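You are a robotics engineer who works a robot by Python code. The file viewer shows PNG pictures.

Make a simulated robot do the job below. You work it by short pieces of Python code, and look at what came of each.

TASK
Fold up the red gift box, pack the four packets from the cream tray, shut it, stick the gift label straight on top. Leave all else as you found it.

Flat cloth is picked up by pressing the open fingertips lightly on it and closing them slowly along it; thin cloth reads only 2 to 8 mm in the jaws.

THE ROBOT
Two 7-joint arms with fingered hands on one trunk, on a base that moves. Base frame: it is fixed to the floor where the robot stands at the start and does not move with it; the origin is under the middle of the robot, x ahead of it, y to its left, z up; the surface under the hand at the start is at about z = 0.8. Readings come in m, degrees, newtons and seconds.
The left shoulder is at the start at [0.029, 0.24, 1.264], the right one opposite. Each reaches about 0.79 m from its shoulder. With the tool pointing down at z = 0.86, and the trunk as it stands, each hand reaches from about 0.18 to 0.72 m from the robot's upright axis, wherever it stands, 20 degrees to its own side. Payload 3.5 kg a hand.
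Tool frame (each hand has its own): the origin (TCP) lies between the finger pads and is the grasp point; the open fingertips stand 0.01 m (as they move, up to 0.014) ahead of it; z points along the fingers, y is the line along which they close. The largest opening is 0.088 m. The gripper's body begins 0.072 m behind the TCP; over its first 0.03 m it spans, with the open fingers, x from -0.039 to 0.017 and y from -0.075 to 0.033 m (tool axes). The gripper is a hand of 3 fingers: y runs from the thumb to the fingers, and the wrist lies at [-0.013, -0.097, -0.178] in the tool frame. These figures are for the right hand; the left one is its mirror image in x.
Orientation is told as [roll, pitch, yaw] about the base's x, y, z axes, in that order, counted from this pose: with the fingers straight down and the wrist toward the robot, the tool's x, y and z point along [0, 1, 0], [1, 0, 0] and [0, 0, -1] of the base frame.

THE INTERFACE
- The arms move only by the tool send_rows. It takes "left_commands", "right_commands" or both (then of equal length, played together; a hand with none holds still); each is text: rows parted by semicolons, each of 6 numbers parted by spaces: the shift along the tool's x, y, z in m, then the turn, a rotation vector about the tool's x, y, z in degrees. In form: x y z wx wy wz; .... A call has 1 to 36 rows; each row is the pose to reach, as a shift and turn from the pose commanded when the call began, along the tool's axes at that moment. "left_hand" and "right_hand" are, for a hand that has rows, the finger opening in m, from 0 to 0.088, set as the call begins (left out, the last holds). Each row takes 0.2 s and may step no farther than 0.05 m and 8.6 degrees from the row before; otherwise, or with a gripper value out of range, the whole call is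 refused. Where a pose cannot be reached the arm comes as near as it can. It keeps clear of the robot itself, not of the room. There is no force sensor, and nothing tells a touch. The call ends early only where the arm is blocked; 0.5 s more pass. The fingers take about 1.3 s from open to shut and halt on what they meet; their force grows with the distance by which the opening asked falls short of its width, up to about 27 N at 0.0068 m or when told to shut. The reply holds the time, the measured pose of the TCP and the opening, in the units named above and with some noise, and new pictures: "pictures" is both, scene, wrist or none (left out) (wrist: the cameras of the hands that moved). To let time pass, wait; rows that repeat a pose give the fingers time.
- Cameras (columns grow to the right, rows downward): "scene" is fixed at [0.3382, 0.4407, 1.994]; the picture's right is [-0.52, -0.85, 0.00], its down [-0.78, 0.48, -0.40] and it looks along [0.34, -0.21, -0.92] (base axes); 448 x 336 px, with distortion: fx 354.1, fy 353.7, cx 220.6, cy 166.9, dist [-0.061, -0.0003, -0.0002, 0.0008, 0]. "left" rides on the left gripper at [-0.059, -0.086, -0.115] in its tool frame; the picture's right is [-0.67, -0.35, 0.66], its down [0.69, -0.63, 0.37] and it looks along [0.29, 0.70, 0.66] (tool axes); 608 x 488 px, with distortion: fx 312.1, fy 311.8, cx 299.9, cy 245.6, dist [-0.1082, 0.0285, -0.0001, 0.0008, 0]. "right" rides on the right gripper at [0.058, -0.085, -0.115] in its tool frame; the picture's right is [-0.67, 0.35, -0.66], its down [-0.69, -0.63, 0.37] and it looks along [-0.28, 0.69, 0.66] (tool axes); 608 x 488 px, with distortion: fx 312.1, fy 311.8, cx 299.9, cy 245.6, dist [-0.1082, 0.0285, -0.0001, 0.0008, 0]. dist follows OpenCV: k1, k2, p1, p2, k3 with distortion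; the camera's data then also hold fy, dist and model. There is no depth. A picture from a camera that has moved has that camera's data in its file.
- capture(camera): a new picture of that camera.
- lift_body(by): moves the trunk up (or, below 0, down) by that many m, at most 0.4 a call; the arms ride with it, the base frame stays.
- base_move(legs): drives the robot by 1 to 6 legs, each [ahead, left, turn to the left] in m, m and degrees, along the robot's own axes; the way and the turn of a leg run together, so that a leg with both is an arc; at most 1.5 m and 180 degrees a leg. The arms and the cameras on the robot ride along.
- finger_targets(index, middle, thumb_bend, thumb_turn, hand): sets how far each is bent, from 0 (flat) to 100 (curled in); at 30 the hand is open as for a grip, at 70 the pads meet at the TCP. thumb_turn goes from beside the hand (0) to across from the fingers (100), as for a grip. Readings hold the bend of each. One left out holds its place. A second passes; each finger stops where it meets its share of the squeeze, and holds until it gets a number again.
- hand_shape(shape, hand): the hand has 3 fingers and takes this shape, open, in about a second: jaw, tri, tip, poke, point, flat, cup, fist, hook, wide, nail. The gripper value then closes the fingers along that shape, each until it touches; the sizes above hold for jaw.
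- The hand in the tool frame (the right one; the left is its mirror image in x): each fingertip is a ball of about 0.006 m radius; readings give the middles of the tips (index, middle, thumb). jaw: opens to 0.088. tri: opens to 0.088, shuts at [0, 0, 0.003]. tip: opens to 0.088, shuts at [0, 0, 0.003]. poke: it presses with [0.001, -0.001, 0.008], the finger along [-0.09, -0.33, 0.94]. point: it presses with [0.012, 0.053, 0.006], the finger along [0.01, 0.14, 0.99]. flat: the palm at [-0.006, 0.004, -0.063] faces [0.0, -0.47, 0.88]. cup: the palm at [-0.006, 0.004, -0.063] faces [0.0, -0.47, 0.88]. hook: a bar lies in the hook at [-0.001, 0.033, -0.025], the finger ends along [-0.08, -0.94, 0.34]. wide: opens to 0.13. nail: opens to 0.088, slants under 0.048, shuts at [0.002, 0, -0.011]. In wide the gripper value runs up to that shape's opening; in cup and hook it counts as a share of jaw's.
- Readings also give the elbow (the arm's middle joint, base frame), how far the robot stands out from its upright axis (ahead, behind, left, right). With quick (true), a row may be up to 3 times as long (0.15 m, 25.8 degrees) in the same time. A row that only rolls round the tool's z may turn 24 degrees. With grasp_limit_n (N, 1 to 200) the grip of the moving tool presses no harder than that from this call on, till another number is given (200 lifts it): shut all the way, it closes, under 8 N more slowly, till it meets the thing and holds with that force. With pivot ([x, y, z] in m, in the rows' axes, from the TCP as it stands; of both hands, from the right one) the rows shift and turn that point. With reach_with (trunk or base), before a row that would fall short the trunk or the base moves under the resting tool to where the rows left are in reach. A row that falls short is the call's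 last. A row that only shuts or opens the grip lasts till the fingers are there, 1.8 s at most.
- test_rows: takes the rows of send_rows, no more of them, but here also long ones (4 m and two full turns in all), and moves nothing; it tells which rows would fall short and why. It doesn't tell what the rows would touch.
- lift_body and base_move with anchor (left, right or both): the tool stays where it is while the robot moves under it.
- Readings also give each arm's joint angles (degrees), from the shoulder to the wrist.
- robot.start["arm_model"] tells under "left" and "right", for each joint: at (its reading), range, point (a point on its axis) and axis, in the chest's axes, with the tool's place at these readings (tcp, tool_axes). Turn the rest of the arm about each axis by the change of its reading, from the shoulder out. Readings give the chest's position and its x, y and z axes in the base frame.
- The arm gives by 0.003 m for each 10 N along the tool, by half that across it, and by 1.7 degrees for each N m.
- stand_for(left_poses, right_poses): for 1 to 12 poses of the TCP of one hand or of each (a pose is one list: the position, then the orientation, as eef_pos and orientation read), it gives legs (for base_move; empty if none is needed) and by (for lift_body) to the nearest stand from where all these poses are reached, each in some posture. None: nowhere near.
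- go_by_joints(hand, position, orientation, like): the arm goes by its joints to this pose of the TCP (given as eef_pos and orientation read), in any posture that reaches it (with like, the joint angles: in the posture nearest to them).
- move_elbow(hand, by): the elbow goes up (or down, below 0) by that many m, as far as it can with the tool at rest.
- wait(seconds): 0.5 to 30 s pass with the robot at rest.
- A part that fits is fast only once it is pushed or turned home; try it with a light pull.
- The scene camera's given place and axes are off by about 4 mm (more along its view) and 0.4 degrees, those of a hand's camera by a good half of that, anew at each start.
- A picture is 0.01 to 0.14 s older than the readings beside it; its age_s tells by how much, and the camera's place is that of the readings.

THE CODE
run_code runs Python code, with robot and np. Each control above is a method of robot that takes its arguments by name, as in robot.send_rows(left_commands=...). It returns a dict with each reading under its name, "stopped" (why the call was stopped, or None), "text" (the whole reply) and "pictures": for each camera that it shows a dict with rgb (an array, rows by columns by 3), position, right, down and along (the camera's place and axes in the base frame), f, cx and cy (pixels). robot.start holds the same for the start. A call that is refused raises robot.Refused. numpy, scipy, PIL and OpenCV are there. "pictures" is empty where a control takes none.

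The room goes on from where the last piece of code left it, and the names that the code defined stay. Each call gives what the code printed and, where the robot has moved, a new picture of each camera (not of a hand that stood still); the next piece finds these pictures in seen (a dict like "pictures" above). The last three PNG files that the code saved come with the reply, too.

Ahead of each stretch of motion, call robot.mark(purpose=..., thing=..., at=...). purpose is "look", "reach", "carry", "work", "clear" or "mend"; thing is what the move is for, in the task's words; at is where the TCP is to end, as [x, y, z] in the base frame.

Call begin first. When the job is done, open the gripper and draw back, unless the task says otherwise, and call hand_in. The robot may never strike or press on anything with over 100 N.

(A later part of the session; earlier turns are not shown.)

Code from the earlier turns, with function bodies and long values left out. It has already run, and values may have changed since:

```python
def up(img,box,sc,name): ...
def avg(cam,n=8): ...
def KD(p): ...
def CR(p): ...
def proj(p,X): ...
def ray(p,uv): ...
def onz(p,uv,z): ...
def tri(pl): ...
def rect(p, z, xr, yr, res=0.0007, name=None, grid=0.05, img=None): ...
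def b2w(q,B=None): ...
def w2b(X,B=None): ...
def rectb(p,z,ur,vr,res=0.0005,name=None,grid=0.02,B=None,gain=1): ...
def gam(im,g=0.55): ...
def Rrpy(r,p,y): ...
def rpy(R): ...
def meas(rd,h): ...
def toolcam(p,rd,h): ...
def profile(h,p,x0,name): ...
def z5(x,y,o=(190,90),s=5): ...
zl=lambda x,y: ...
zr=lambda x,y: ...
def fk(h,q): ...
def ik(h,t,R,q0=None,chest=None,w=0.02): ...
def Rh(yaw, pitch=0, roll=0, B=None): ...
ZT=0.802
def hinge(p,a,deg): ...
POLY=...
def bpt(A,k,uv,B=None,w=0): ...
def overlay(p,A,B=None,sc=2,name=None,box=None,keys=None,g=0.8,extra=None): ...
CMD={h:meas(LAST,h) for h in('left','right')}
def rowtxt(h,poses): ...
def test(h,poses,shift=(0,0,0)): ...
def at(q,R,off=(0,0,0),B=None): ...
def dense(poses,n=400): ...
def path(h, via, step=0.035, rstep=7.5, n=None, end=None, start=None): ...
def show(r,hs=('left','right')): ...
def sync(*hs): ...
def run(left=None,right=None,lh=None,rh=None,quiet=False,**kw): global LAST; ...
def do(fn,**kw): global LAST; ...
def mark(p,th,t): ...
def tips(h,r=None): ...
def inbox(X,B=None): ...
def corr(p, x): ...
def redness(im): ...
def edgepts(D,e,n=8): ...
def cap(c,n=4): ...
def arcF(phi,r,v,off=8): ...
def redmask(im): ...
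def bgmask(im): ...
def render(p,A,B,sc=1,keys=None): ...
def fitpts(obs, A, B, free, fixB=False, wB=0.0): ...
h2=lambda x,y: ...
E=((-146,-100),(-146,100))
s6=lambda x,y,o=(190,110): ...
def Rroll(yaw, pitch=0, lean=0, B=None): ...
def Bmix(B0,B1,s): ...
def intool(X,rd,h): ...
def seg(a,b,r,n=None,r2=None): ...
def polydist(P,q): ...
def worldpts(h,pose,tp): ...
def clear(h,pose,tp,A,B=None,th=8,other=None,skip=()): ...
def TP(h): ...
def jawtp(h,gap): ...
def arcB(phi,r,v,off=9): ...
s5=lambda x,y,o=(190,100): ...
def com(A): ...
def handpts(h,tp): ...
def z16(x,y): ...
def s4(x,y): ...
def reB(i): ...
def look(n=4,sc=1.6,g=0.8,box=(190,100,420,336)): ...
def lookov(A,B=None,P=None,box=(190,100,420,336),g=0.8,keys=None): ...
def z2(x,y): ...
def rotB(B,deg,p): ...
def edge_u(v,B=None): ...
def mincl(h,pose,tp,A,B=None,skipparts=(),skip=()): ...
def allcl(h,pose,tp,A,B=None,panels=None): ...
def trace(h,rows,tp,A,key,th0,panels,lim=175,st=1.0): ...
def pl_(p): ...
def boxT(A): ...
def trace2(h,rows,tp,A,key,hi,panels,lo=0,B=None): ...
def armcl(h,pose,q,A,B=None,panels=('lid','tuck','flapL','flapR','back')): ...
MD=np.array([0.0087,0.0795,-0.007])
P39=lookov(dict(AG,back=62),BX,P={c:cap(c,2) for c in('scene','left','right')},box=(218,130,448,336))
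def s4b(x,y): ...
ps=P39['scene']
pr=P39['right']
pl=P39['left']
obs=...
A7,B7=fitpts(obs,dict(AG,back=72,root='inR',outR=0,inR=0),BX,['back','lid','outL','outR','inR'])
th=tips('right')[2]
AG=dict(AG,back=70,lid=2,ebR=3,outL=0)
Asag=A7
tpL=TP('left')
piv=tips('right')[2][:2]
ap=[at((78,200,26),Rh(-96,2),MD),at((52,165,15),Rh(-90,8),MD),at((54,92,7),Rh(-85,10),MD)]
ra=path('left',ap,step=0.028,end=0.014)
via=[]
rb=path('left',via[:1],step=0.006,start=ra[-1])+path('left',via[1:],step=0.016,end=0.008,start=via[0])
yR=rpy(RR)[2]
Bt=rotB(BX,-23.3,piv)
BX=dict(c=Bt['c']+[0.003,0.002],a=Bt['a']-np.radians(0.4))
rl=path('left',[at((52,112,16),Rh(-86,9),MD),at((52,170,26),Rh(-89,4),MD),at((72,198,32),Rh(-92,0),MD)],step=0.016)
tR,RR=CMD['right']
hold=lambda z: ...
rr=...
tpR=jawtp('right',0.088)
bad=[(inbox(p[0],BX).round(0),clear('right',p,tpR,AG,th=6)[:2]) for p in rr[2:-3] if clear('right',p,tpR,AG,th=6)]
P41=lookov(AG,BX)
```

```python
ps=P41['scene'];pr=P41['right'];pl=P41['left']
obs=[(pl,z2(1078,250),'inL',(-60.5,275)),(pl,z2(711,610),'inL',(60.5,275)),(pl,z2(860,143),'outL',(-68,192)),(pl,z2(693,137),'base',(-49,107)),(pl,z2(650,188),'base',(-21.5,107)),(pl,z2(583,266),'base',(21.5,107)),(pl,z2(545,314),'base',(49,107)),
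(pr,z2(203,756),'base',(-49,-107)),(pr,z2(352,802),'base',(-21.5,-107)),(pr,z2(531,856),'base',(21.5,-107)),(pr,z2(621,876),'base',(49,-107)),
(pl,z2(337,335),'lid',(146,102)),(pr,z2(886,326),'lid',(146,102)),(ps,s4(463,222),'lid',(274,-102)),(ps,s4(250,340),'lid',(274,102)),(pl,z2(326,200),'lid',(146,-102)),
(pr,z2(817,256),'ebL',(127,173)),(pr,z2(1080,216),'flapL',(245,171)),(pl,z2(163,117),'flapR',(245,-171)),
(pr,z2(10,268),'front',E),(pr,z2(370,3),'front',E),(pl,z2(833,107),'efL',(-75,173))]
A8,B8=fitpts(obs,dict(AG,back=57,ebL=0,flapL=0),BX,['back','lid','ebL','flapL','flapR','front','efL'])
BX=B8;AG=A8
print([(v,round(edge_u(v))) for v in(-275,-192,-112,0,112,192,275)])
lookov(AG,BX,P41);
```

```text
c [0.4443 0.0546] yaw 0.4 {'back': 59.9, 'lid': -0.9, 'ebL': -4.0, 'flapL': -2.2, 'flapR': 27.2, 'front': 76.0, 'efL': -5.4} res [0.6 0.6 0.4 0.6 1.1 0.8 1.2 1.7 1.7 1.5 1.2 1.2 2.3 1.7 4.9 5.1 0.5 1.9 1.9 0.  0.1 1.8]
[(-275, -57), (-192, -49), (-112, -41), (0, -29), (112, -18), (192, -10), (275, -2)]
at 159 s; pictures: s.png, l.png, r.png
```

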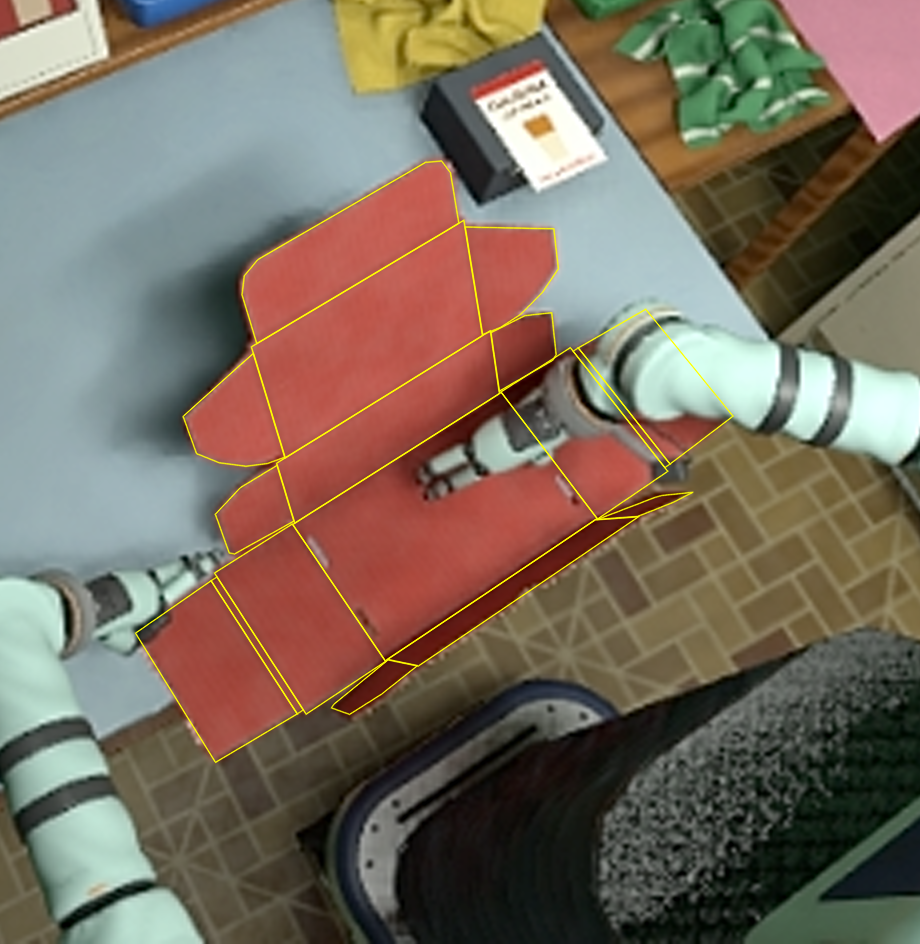

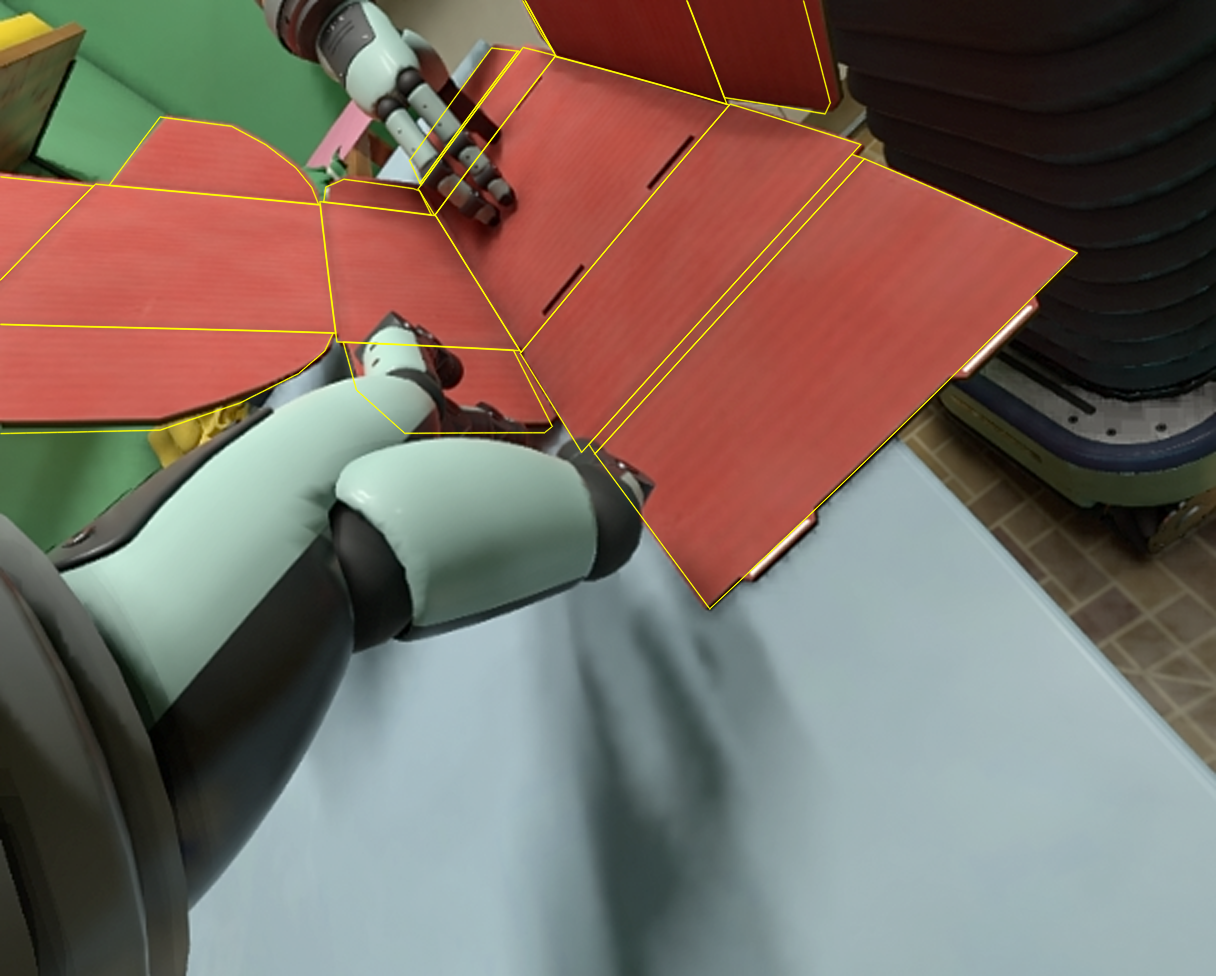

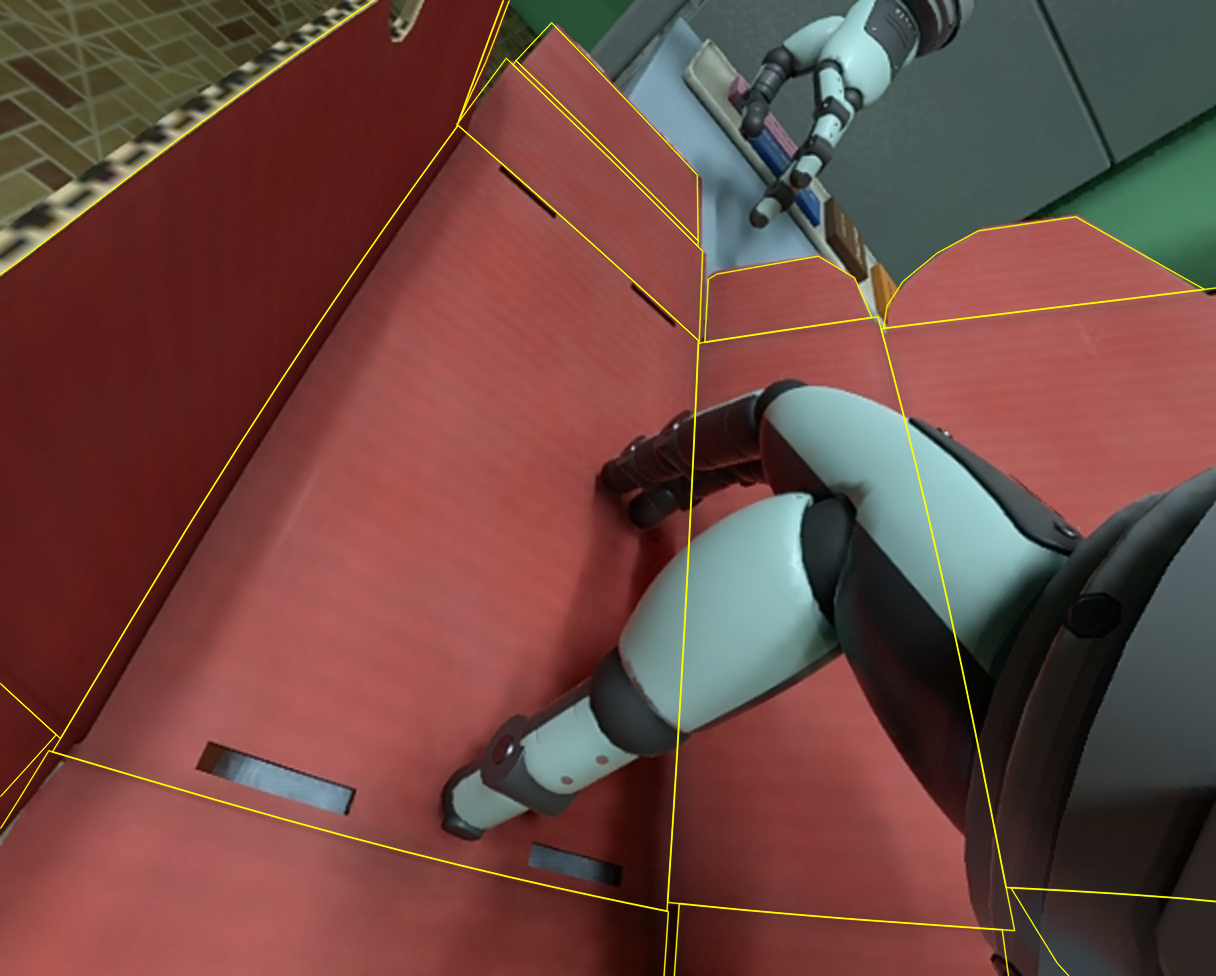

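```python
def earq(nm,e,r_,rho,off=7.5,A=None):
    A=dict(A or AG);A[nm]=e;su=1 if nm[1]=='b' else -1;sv=1 if nm[2]=='L' else -1
    return inbox(bpt(A,nm,[(su*(67.5+r_),sv*(110.5+rho))],BX,-off)[0],BX)
tpE=np.array([[-5.5,42,2],[9,79.3,-7],[-15,26,-22.]])
Ab=dict(AG,back=64)
pb=[earq('ebL',e,r_,rho,A=Ab) for e,r_,rho in((20,30,48),(50,26,48),(80,23,47),(110,20,47),(138,18,46))]
print(np.round(pb))
vb=[at((104,192,26),Rh(-92,-2),MD),at((108,164,24),Rh(-94,-3),MD)]+[at(q_,Rh(y,p),MD) for q_,y,p in zip(pb,(-96,-94,-88,-80,-76),(-3,-2,0,0,0))]
ra=path('left',vb[:2],step=0.018);rb=path('left',vb[2:],step=0.014,start=ra[-1])
print(len(ra),len(rb),test('left',ra+rb))
for p in ra: print(inbox(p[0],BX).round(0),clear('left',p,tpE,AG,th=6)[:3])
_=trace2('left',rb,tpE,Ab,'ebL',175,['ebL'],lo=-20)
oth=worldpts('right',CMD['right'],TP('right'))
for p in rb: print(clear('left',p,tpE,Ab,th=8,skip=('ebL',),other=oth)[:3],end=' ')
```

```text
[[ 72. 158.  31.]
 [ 50. 147.  37.]
 [ 37. 126.  40.]
 [ 34. 102.  38.]
 [ 43.  81.  32.]]
4 11 ['every row is in reach']
[ 81. 277.  21.] []
[ 96. 273.  17.] []
[103. 260.  14.] []
[105. 243.  13.] [(2, 'middle', 'ebL', (128, 180, -9))]
[ 92. 242.  15.] 5 middle (0.4, 'ebL', (123, 177, -9)) {}
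[ 79. 240.  18.] 18 middle (0.4, 'ebL', (120, 175, -10)) {}
[ 66. 236.  22.] 29 middle (0.4, 'ebL', (113, 171, -10)) {}
[ 54. 231.  25.] 43 middle (0.4, 'ebL', (95, 158, -9)) {}
[ 44. 224.  29.] 56 middle (0.3, 'ebL', (93, 158, -9)) {}
[ 34. 215.  32.] 69 middle (0.4, 'ebL', (92, 158, -9)) {}
[ 26. 205.  33.] 82 middle (0.2, 'ebL', (91, 157, -9)) {}
[ 18. 194.  33.] 95 middle (0.5, 'ebL', (89, 157, -10)) {}
[ 12. 182.  32.] 108 middle (0.5, 'ebL', (88, 157, -10)) {}
[ 12. 169.  29.] 124 middle (0.2, 'ebL', (87, 156, -9)) {}
[ 15. 156.  25.] 140 middle (0.4, 'ebL', (86, 156, -9)) {}
[] [] [] [] [] [] [] [] [] [] []
at 159 s; pictures: scene
```

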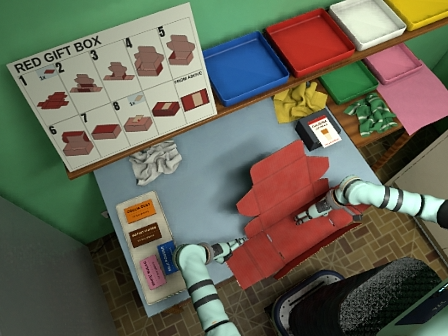

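```python
vb[0]=at((108,192,26),Rh(-92,-2),MD);vb[1]=at((114,164,24),Rh(-94,-3),MD)
ra=path('left',vb[:2],step=0.018);rb=path('left',vb[2:],step=0.014,start=ra[-1])
rc=path('left',[at((33,108,37),Rh(-80,0),MD),at((26,146,34),Rh(-84,0),MD)],step=0.018,start=rb[-1])
rd=path('left',[at((-30,186,28),Rh(-88,0),MD),at((-92,192,22),Rh(-88,2),MD)],step=0.034,start=rc[-1],end=0.02)
print(test('left',ra+rb+rc+rd))
mark('work','left back ear of the red gift box',rb[-1][0])
r=do('finger_targets',index=38,hand='left');print(TP('left'))
r=run(left=ra+rb+rb[-1:]+rc+rd,pictures='none')
P42=lookov(dict(AG,ebL=70),BX)
```

```text
['every row is in reach']
[[ -6.9  62.7  -5.9]
 [  9.1  79.3  -6.9]
 [-16.1  26.4 -22.2]]
{"left joints allow a turn about the tool's z of": [210.0, -110.0]}
left pos [0.3404 0.3256 0.8214] box [-102.   271.7   19.4] rpy [0.1, 1.9, -87.6] err mm [1.5 0.4 1.6] deg [-0.1 -0.1 -0. ] gap 0.0169 bend [38.0, 9.0, 100.0, 60.0]
   tips [[-5.0, 40.6, 4.4], [10.0, 79.1, -6.8], [-14.8, 25.9, -22.2]] q [-4.0, 51.1, -17.0, 105.3, 103.7, -81.9, -51.6]
at 166 s; pictures: scene, left, s.png, l.png, r.png
```

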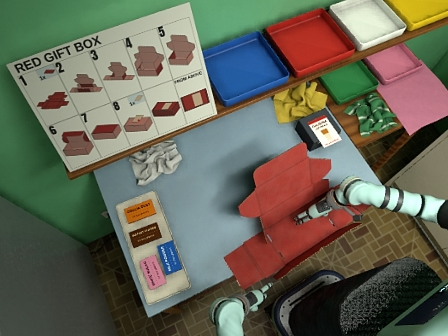

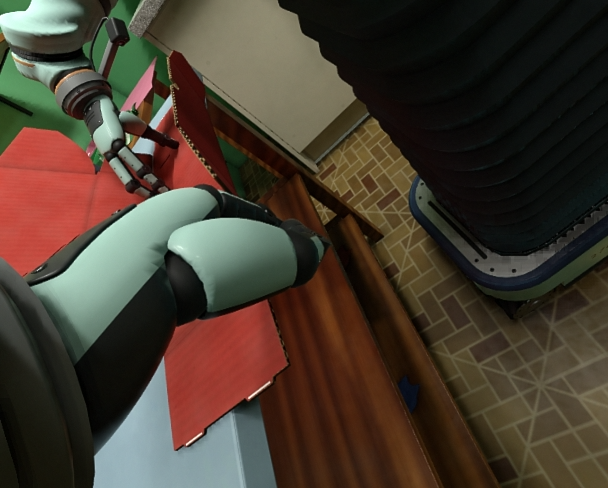

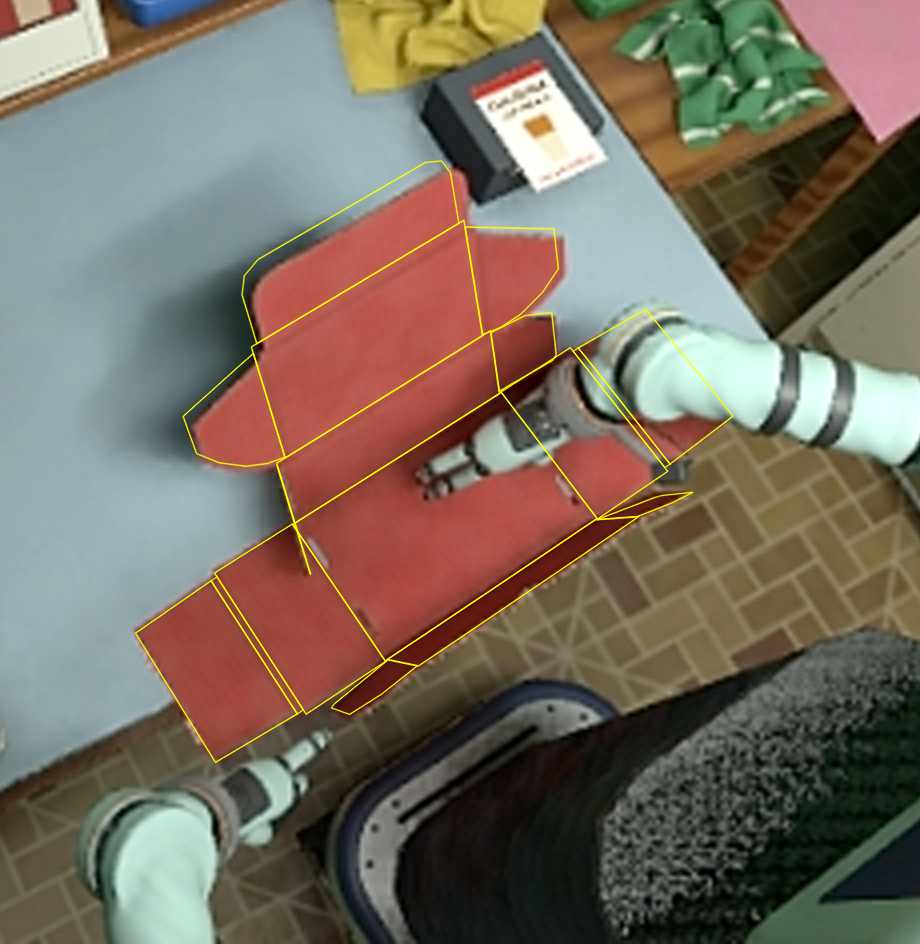

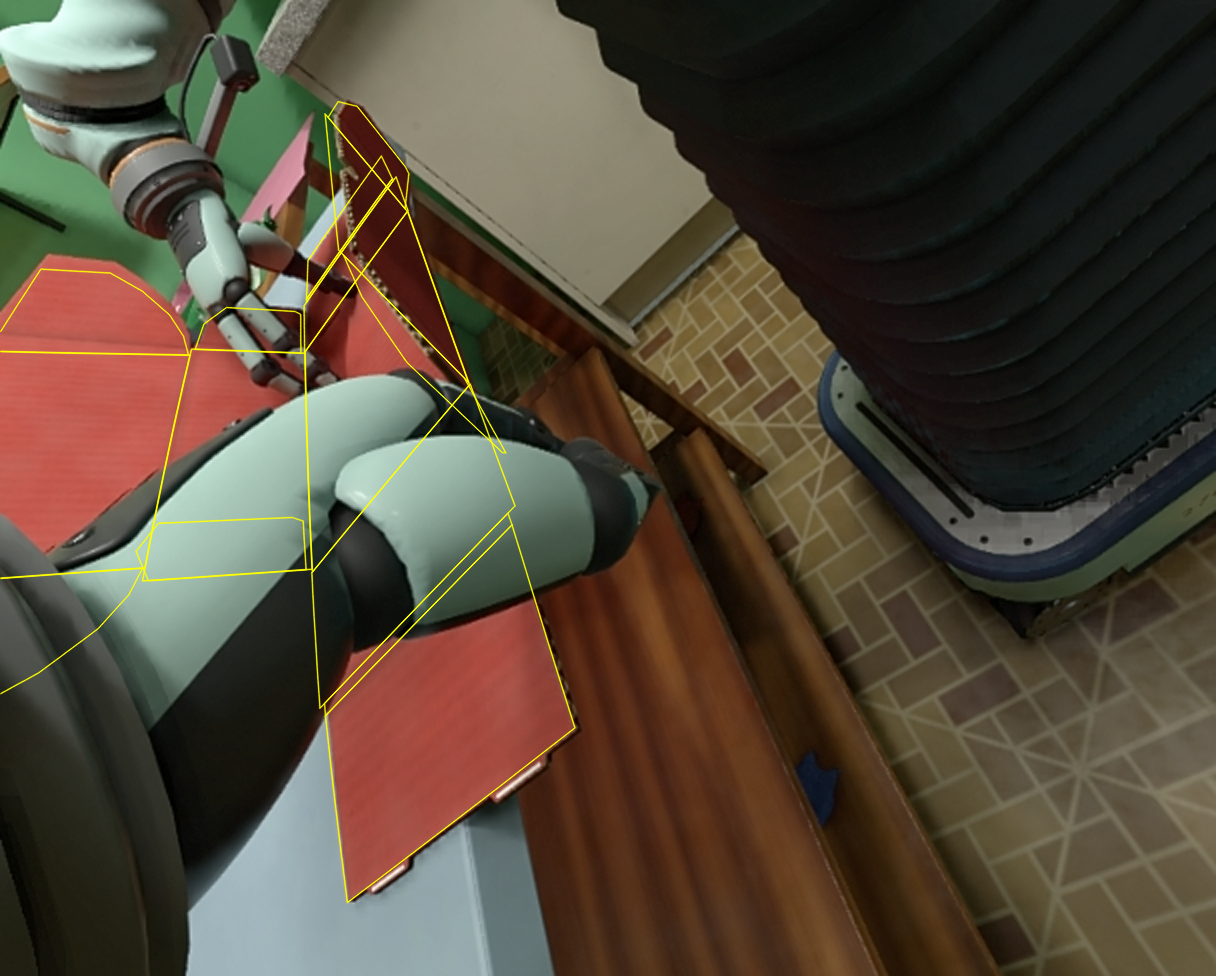

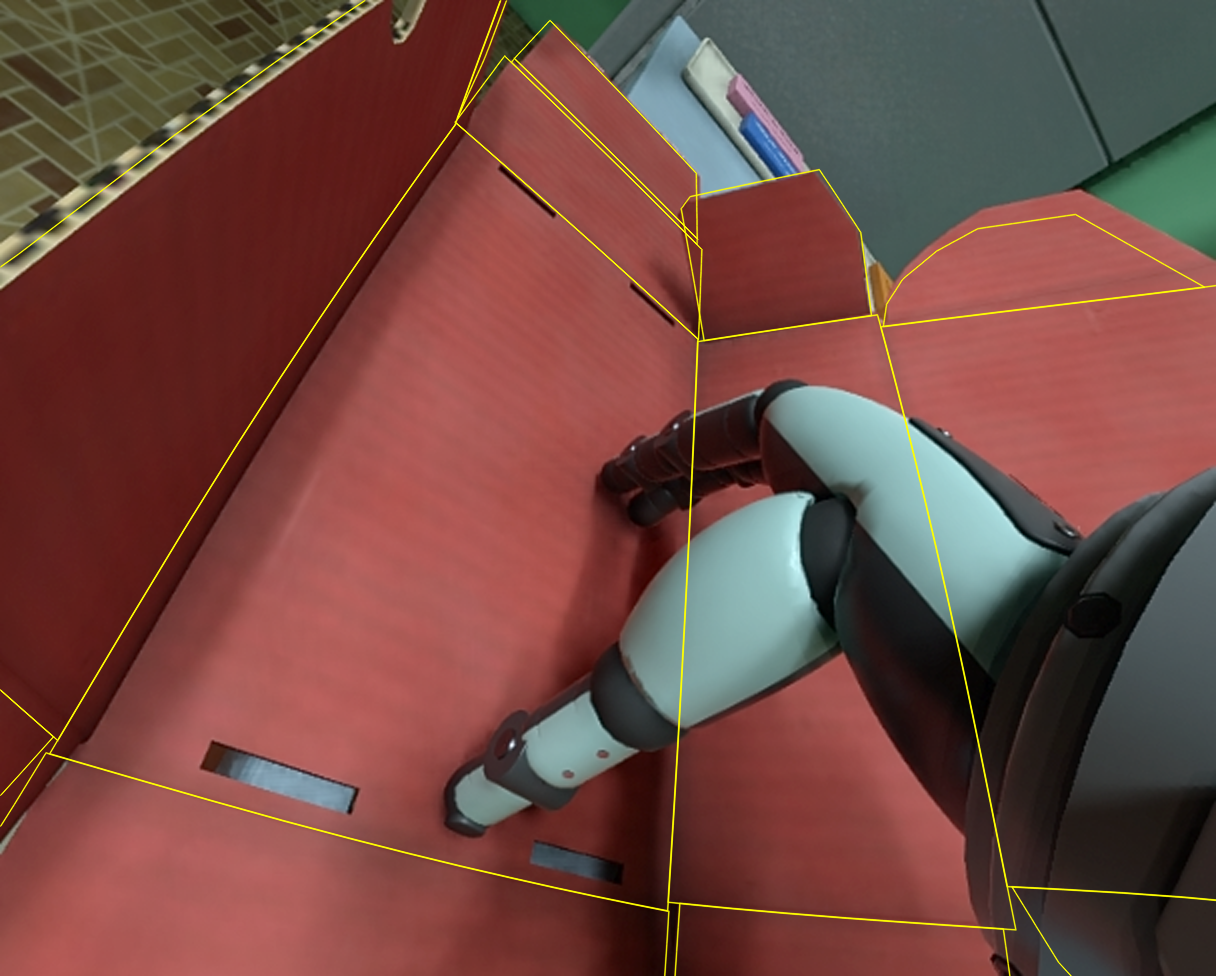

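```python
AG.update(ebL=69,back=61,lid=2.5,flapL=1)
tpE=TP('left')
pf=[earq('efL',e,r_,rho) for e,r_,rho in((15,20,49),(50,18,48),(80,16,47),(110,14,47),(141,13,46))]
print(np.round(pf))
vf=[at((-92,164,20),Rh(-86,2),MD)]+[at(q_,Rh(y,p),MD) for q_,y,p in zip(pf,(-85,-87,-92,-100,-104),(2,1,0,0,0))]
rb=path('left',vf,step=0.014)
rc=path('left',[at((-26,108,26),Rh(-100,0),MD),at((-26,146,28),Rh(-94,0),MD)],step=0.018,start=rb[-1])
print(len(rb),test('left',rb+rc))
_=trace2('left',rb,tpE,AG,'efL',175,['efL'],lo=-20)
bad=[clear('left',p,tpE,AG,th=4,skip=('efL',),other=oth)[:3] for p in rb+rc];print(bad)
```

```text
[[-67. 160.  21.]
 [-41. 147.  25.]
 [-28. 126.  26.]
 [-26. 102.  25.]
 [-37.  80.  21.]]
12 ['every row is in reach']
[-105.  258.   17.] -20 middle (3.2, 'efL', (-93, 181, 6)) {}
[-106.  244.   16.] -5 middle (0.1, 'efL', (-110, 177, -9)) {}
[-94. 240.  16.] 9 middle (0.3, 'efL', (-117, 176, -9)) {}
[-80. 238.  17.] 21 middle (0.4, 'efL', (-109, 173, -10)) {}
[-68. 233.  18.] 36 middle (0.5, 'efL', (-86, 159, -9)) {}
[-55. 227.  20.] 51 middle (0.3, 'efL', (-85, 159, -9)) {}
[-44. 219.  20.] 65 middle (0.3, 'efL', (-84, 159, -9)) {}
[-35. 208.  19.] 79 middle (0.4, 'efL', (-83, 159, -9)) {}
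[-27. 197.  19.] 93 middle (0.3, 'efL', (-82, 159, -9)) {}
[-21. 185.  18.] 107 middle (0.3, 'efL', (-81, 159, -9)) {}
[-22. 172.  16.] 124 middle (0.3, 'efL', (-81, 157, -9)) {}
[-26. 159.  14.] 142 middle (0.1, 'efL', (-80, 157, -9)) {}
[[], [], [], [], [], [], [], [], [], [], [], [(3, 'index', 'outL', (-41, 121, 10))], [], [], [], []]
at 166 s; pictures: scene
```

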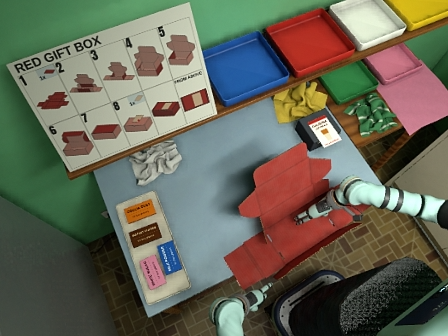

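```python
pf=[earq('efL',e,r_,rho) for e,r_,rho in((15,20,49),(50,19,48),(80,18,47),(110,17,47),(141,16,46))]
vf=[at((-100,164,20),Rh(-86,2),MD)]+[at(q_,Rh(y,p),MD) for q_,y,p in zip(pf,(-85,-87,-92,-100,-104),(2,1,0,0,0))]
rb=path('left',vf[:1],step=0.016);rb+=path('left',vf[1:],step=0.014,start=rb[-1])
rc=path('left',[at((-27,108,29),Rh(-100,0),MD),at((-26,144,36),Rh(-94,0),MD)],step=0.018,start=rb[-1])
rd=path('left',[at((-12,150,75),Rh(-88,0),MD),at((2,128,118),Rh(-82,0),MD)],step=0.03,start=rc[-1])
mark('work','left front ear of the red gift box',rb[-1][0])
r=run(left=rb+rb[-1:]+rc+rd,pictures='none')
P43=lookov(dict(AG,efL=70),BX)
```

```text
{"left joints allow a turn about the tool's z of": [220.0, -150.0]}
left pos [0.4285 0.2596 0.9126] box [-14.4 205.1 110.6] rpy [0.0, 0.2, -81.5] err mm [ 3.3 -0.4 -0.4] deg [0.2 0.  0.1] gap 0.0169 bend [38.0, 9.0, 100.0, 60.0]
   tips [[-5.0, 40.6, 4.4], [9.2, 79.2, -7.9], [-14.8, 25.9, -22.2]] q [15.3, 50.8, -21.8, 108.5, 105.5, -86.0, -26.6]
at 172 s; pictures: scene, right, left, s.png, l.png, r.png
```

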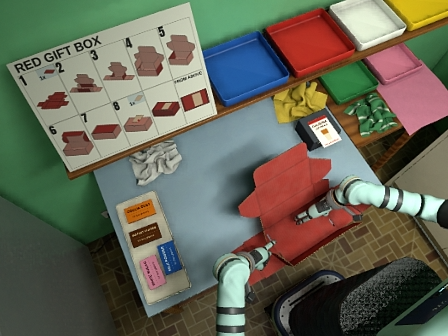

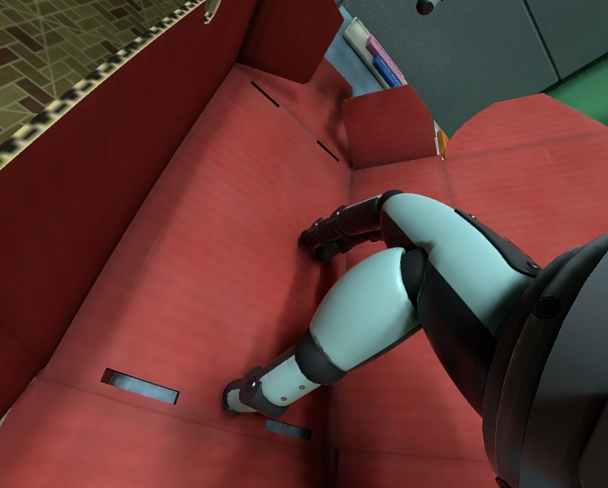

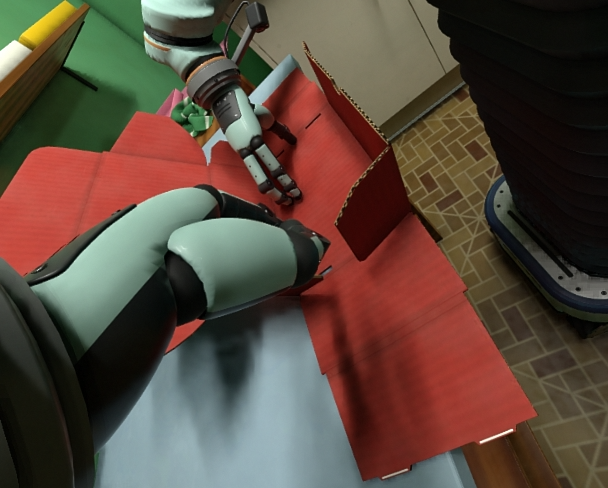

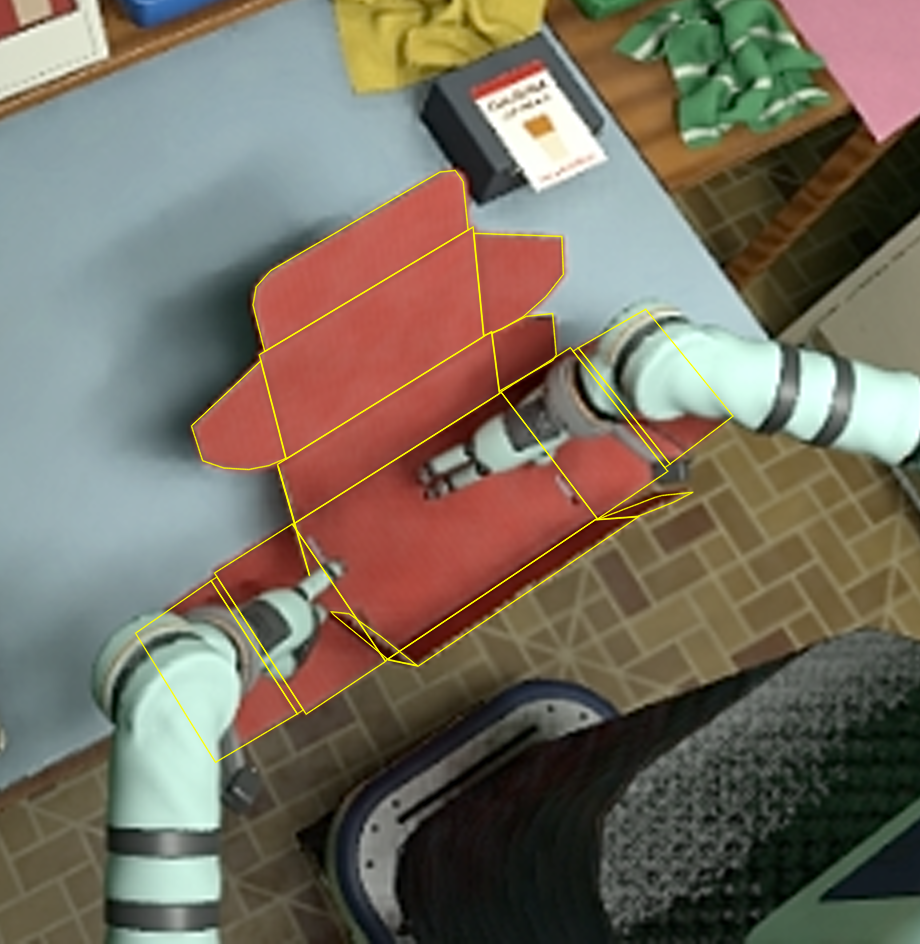

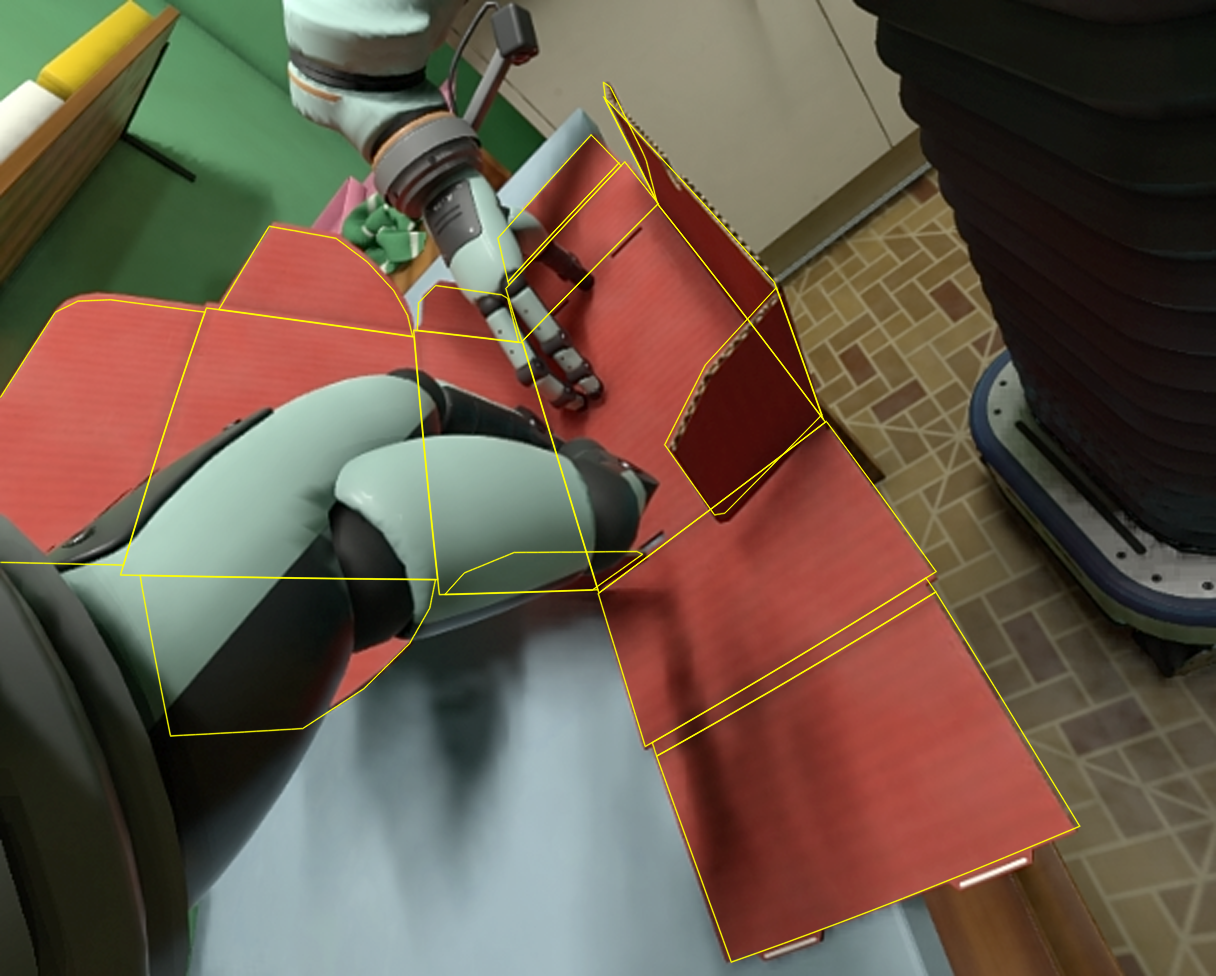

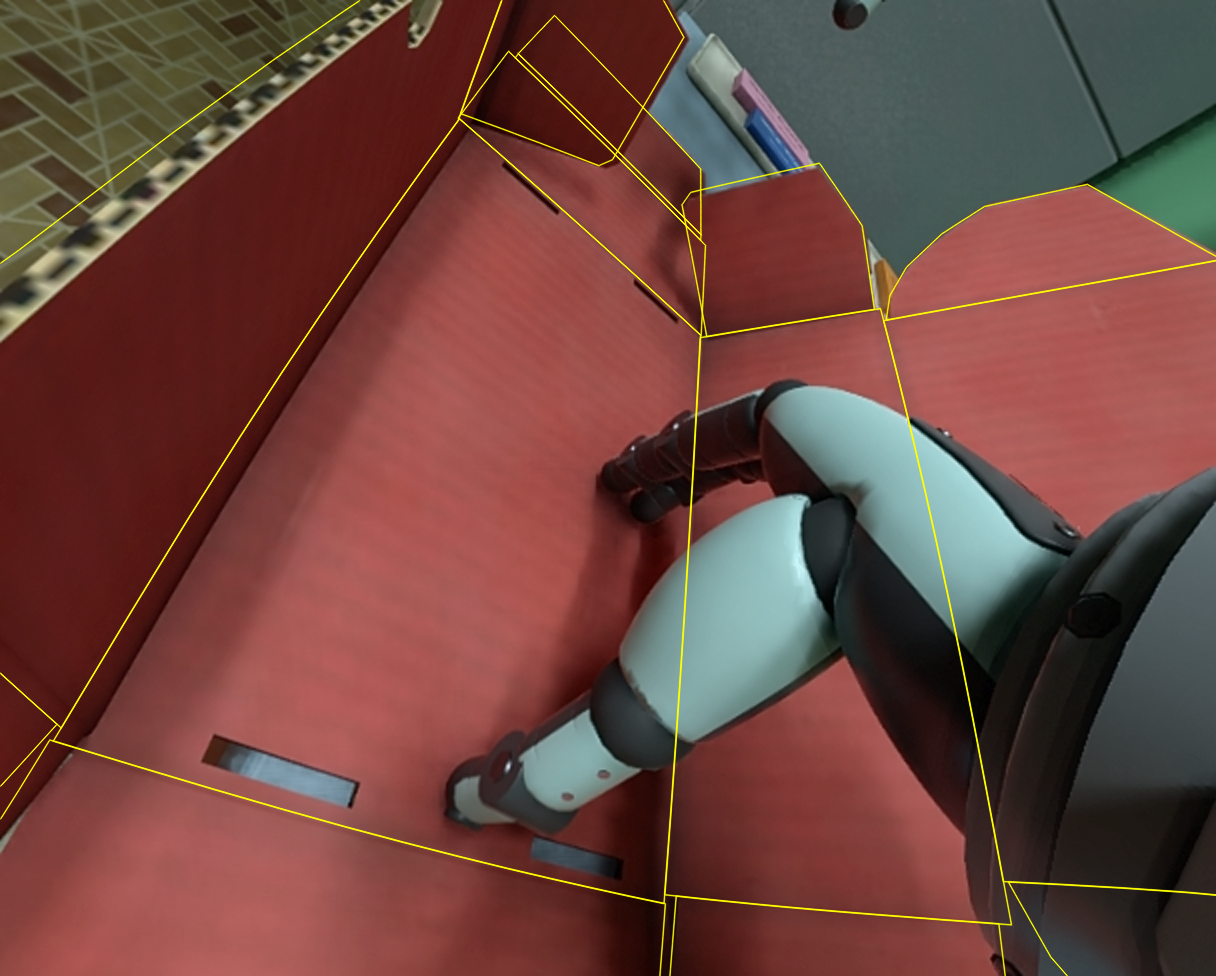

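```python
AG.update(efL=68)
MDR=MD*[-1,1,1]
holdL=lambda z:at((14,32,z),Rh(-74,-1.5))
rl=path('left',[at((4,110,112),Rh(-78,-1)),at((12,44,80),Rh(-75,-1.5)),holdL(22)],step=0.032,end=0.016)+[holdL(12),holdL(6),holdL(2.5)]
tR,RR=CMD['right']
rr=path('right',[(tR+[0,-0.004,0.02],RR),at((0,-150,30),Rh(82,0)),at((-40,-250,28),Rh(87,2)),at((-84,-196,24),Rh(88,3),MDR)],step=0.034,end=0.02)
tpJ=jawtp('left',0.088)
print(len(rl),len(rr),test('left',rl),test('right',rr))
for i,p in enumerate(rl[:-3]):
    o=worldpts('right',rr[min(i,len(rr)-1)],jawtp('right',0.088))
    c=clear('left',p,tpJ,AG,th=8,other=o)
    if c: print('L',i,c[:3])
for i,p in enumerate(rr):
    c=clear('right',p,jawtp('right',0.088),AG,th=8)
    if c: print('R',i,c[:3])
```

```text
11 9 ['every row is in reach'] ['every row is in reach']
at 174 s; pictures: scene
```

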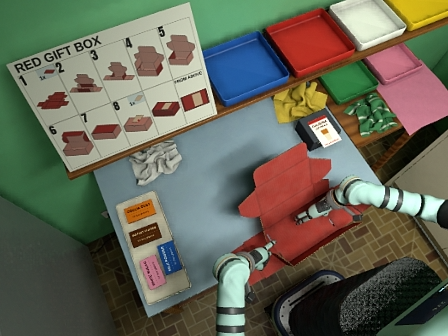

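```python
mark('reach','base of the red gift box, to hold it down',rl[-1][0])
r=do('hand_shape',shape='jaw',hand='left')
r=run(left=rl,right=rr,lh=0.088,pictures='none')
r=do('finger_targets',index=38,middle=9,hand='right');print(TP('right'),r['right_bend'])
P44=lookov(AG,BX)
```

```text
{"left joints allow a turn about the tool's z of": [230.0, -70.0], "right joints allow a turn about the tool's z of": [120.0, -220.0]}
left pos [0.4606 0.085  0.8102] box [16.5 30.3  8.2] rpy [0.5, -1.9, -73.7] err mm [ 2.5 -1.7  5.7] deg [-0.2 -0.6 -0.1] gap 0.0802 bend [30.0, 30.0, 34.0, 97.0]
   tips [[-4.5, 48.6, 2.1], [8.7, 49.5, 3.2], [0.7, -51.4, 1.0]] q [22.4, 22.8, -37.3, 89.1, 72.9, -69.5, -21.0]
right pos [ 0.3496 -0.2224  0.8236] box [ -96.6 -276.3   21.6] rpy [-0.2, 3.1, 88.2] err mm [-1.1 -0.9  0.4] deg [-0.1 -0.2 -0.2] gap 0.0794 bend [31.0, 30.0, 36.0, 97.0]
   tips [[4.5, 49.6, 2.6], [-8.9, 49.5, 3.2], [0.9, -50.0, 1.3]] q [2.7, 52.5, -27.3, 108.2, 97.9, -76.1, -44.1]
[[  5.   41.1   2.7]
 [ -8.8  79.9  -8.4]
 [  0.9 -50.    1.3]] [39.0, 9.0, 35.0, 98.0]
at 179 s; pictures: scene, right, left, s.png, l.png, r.png
```

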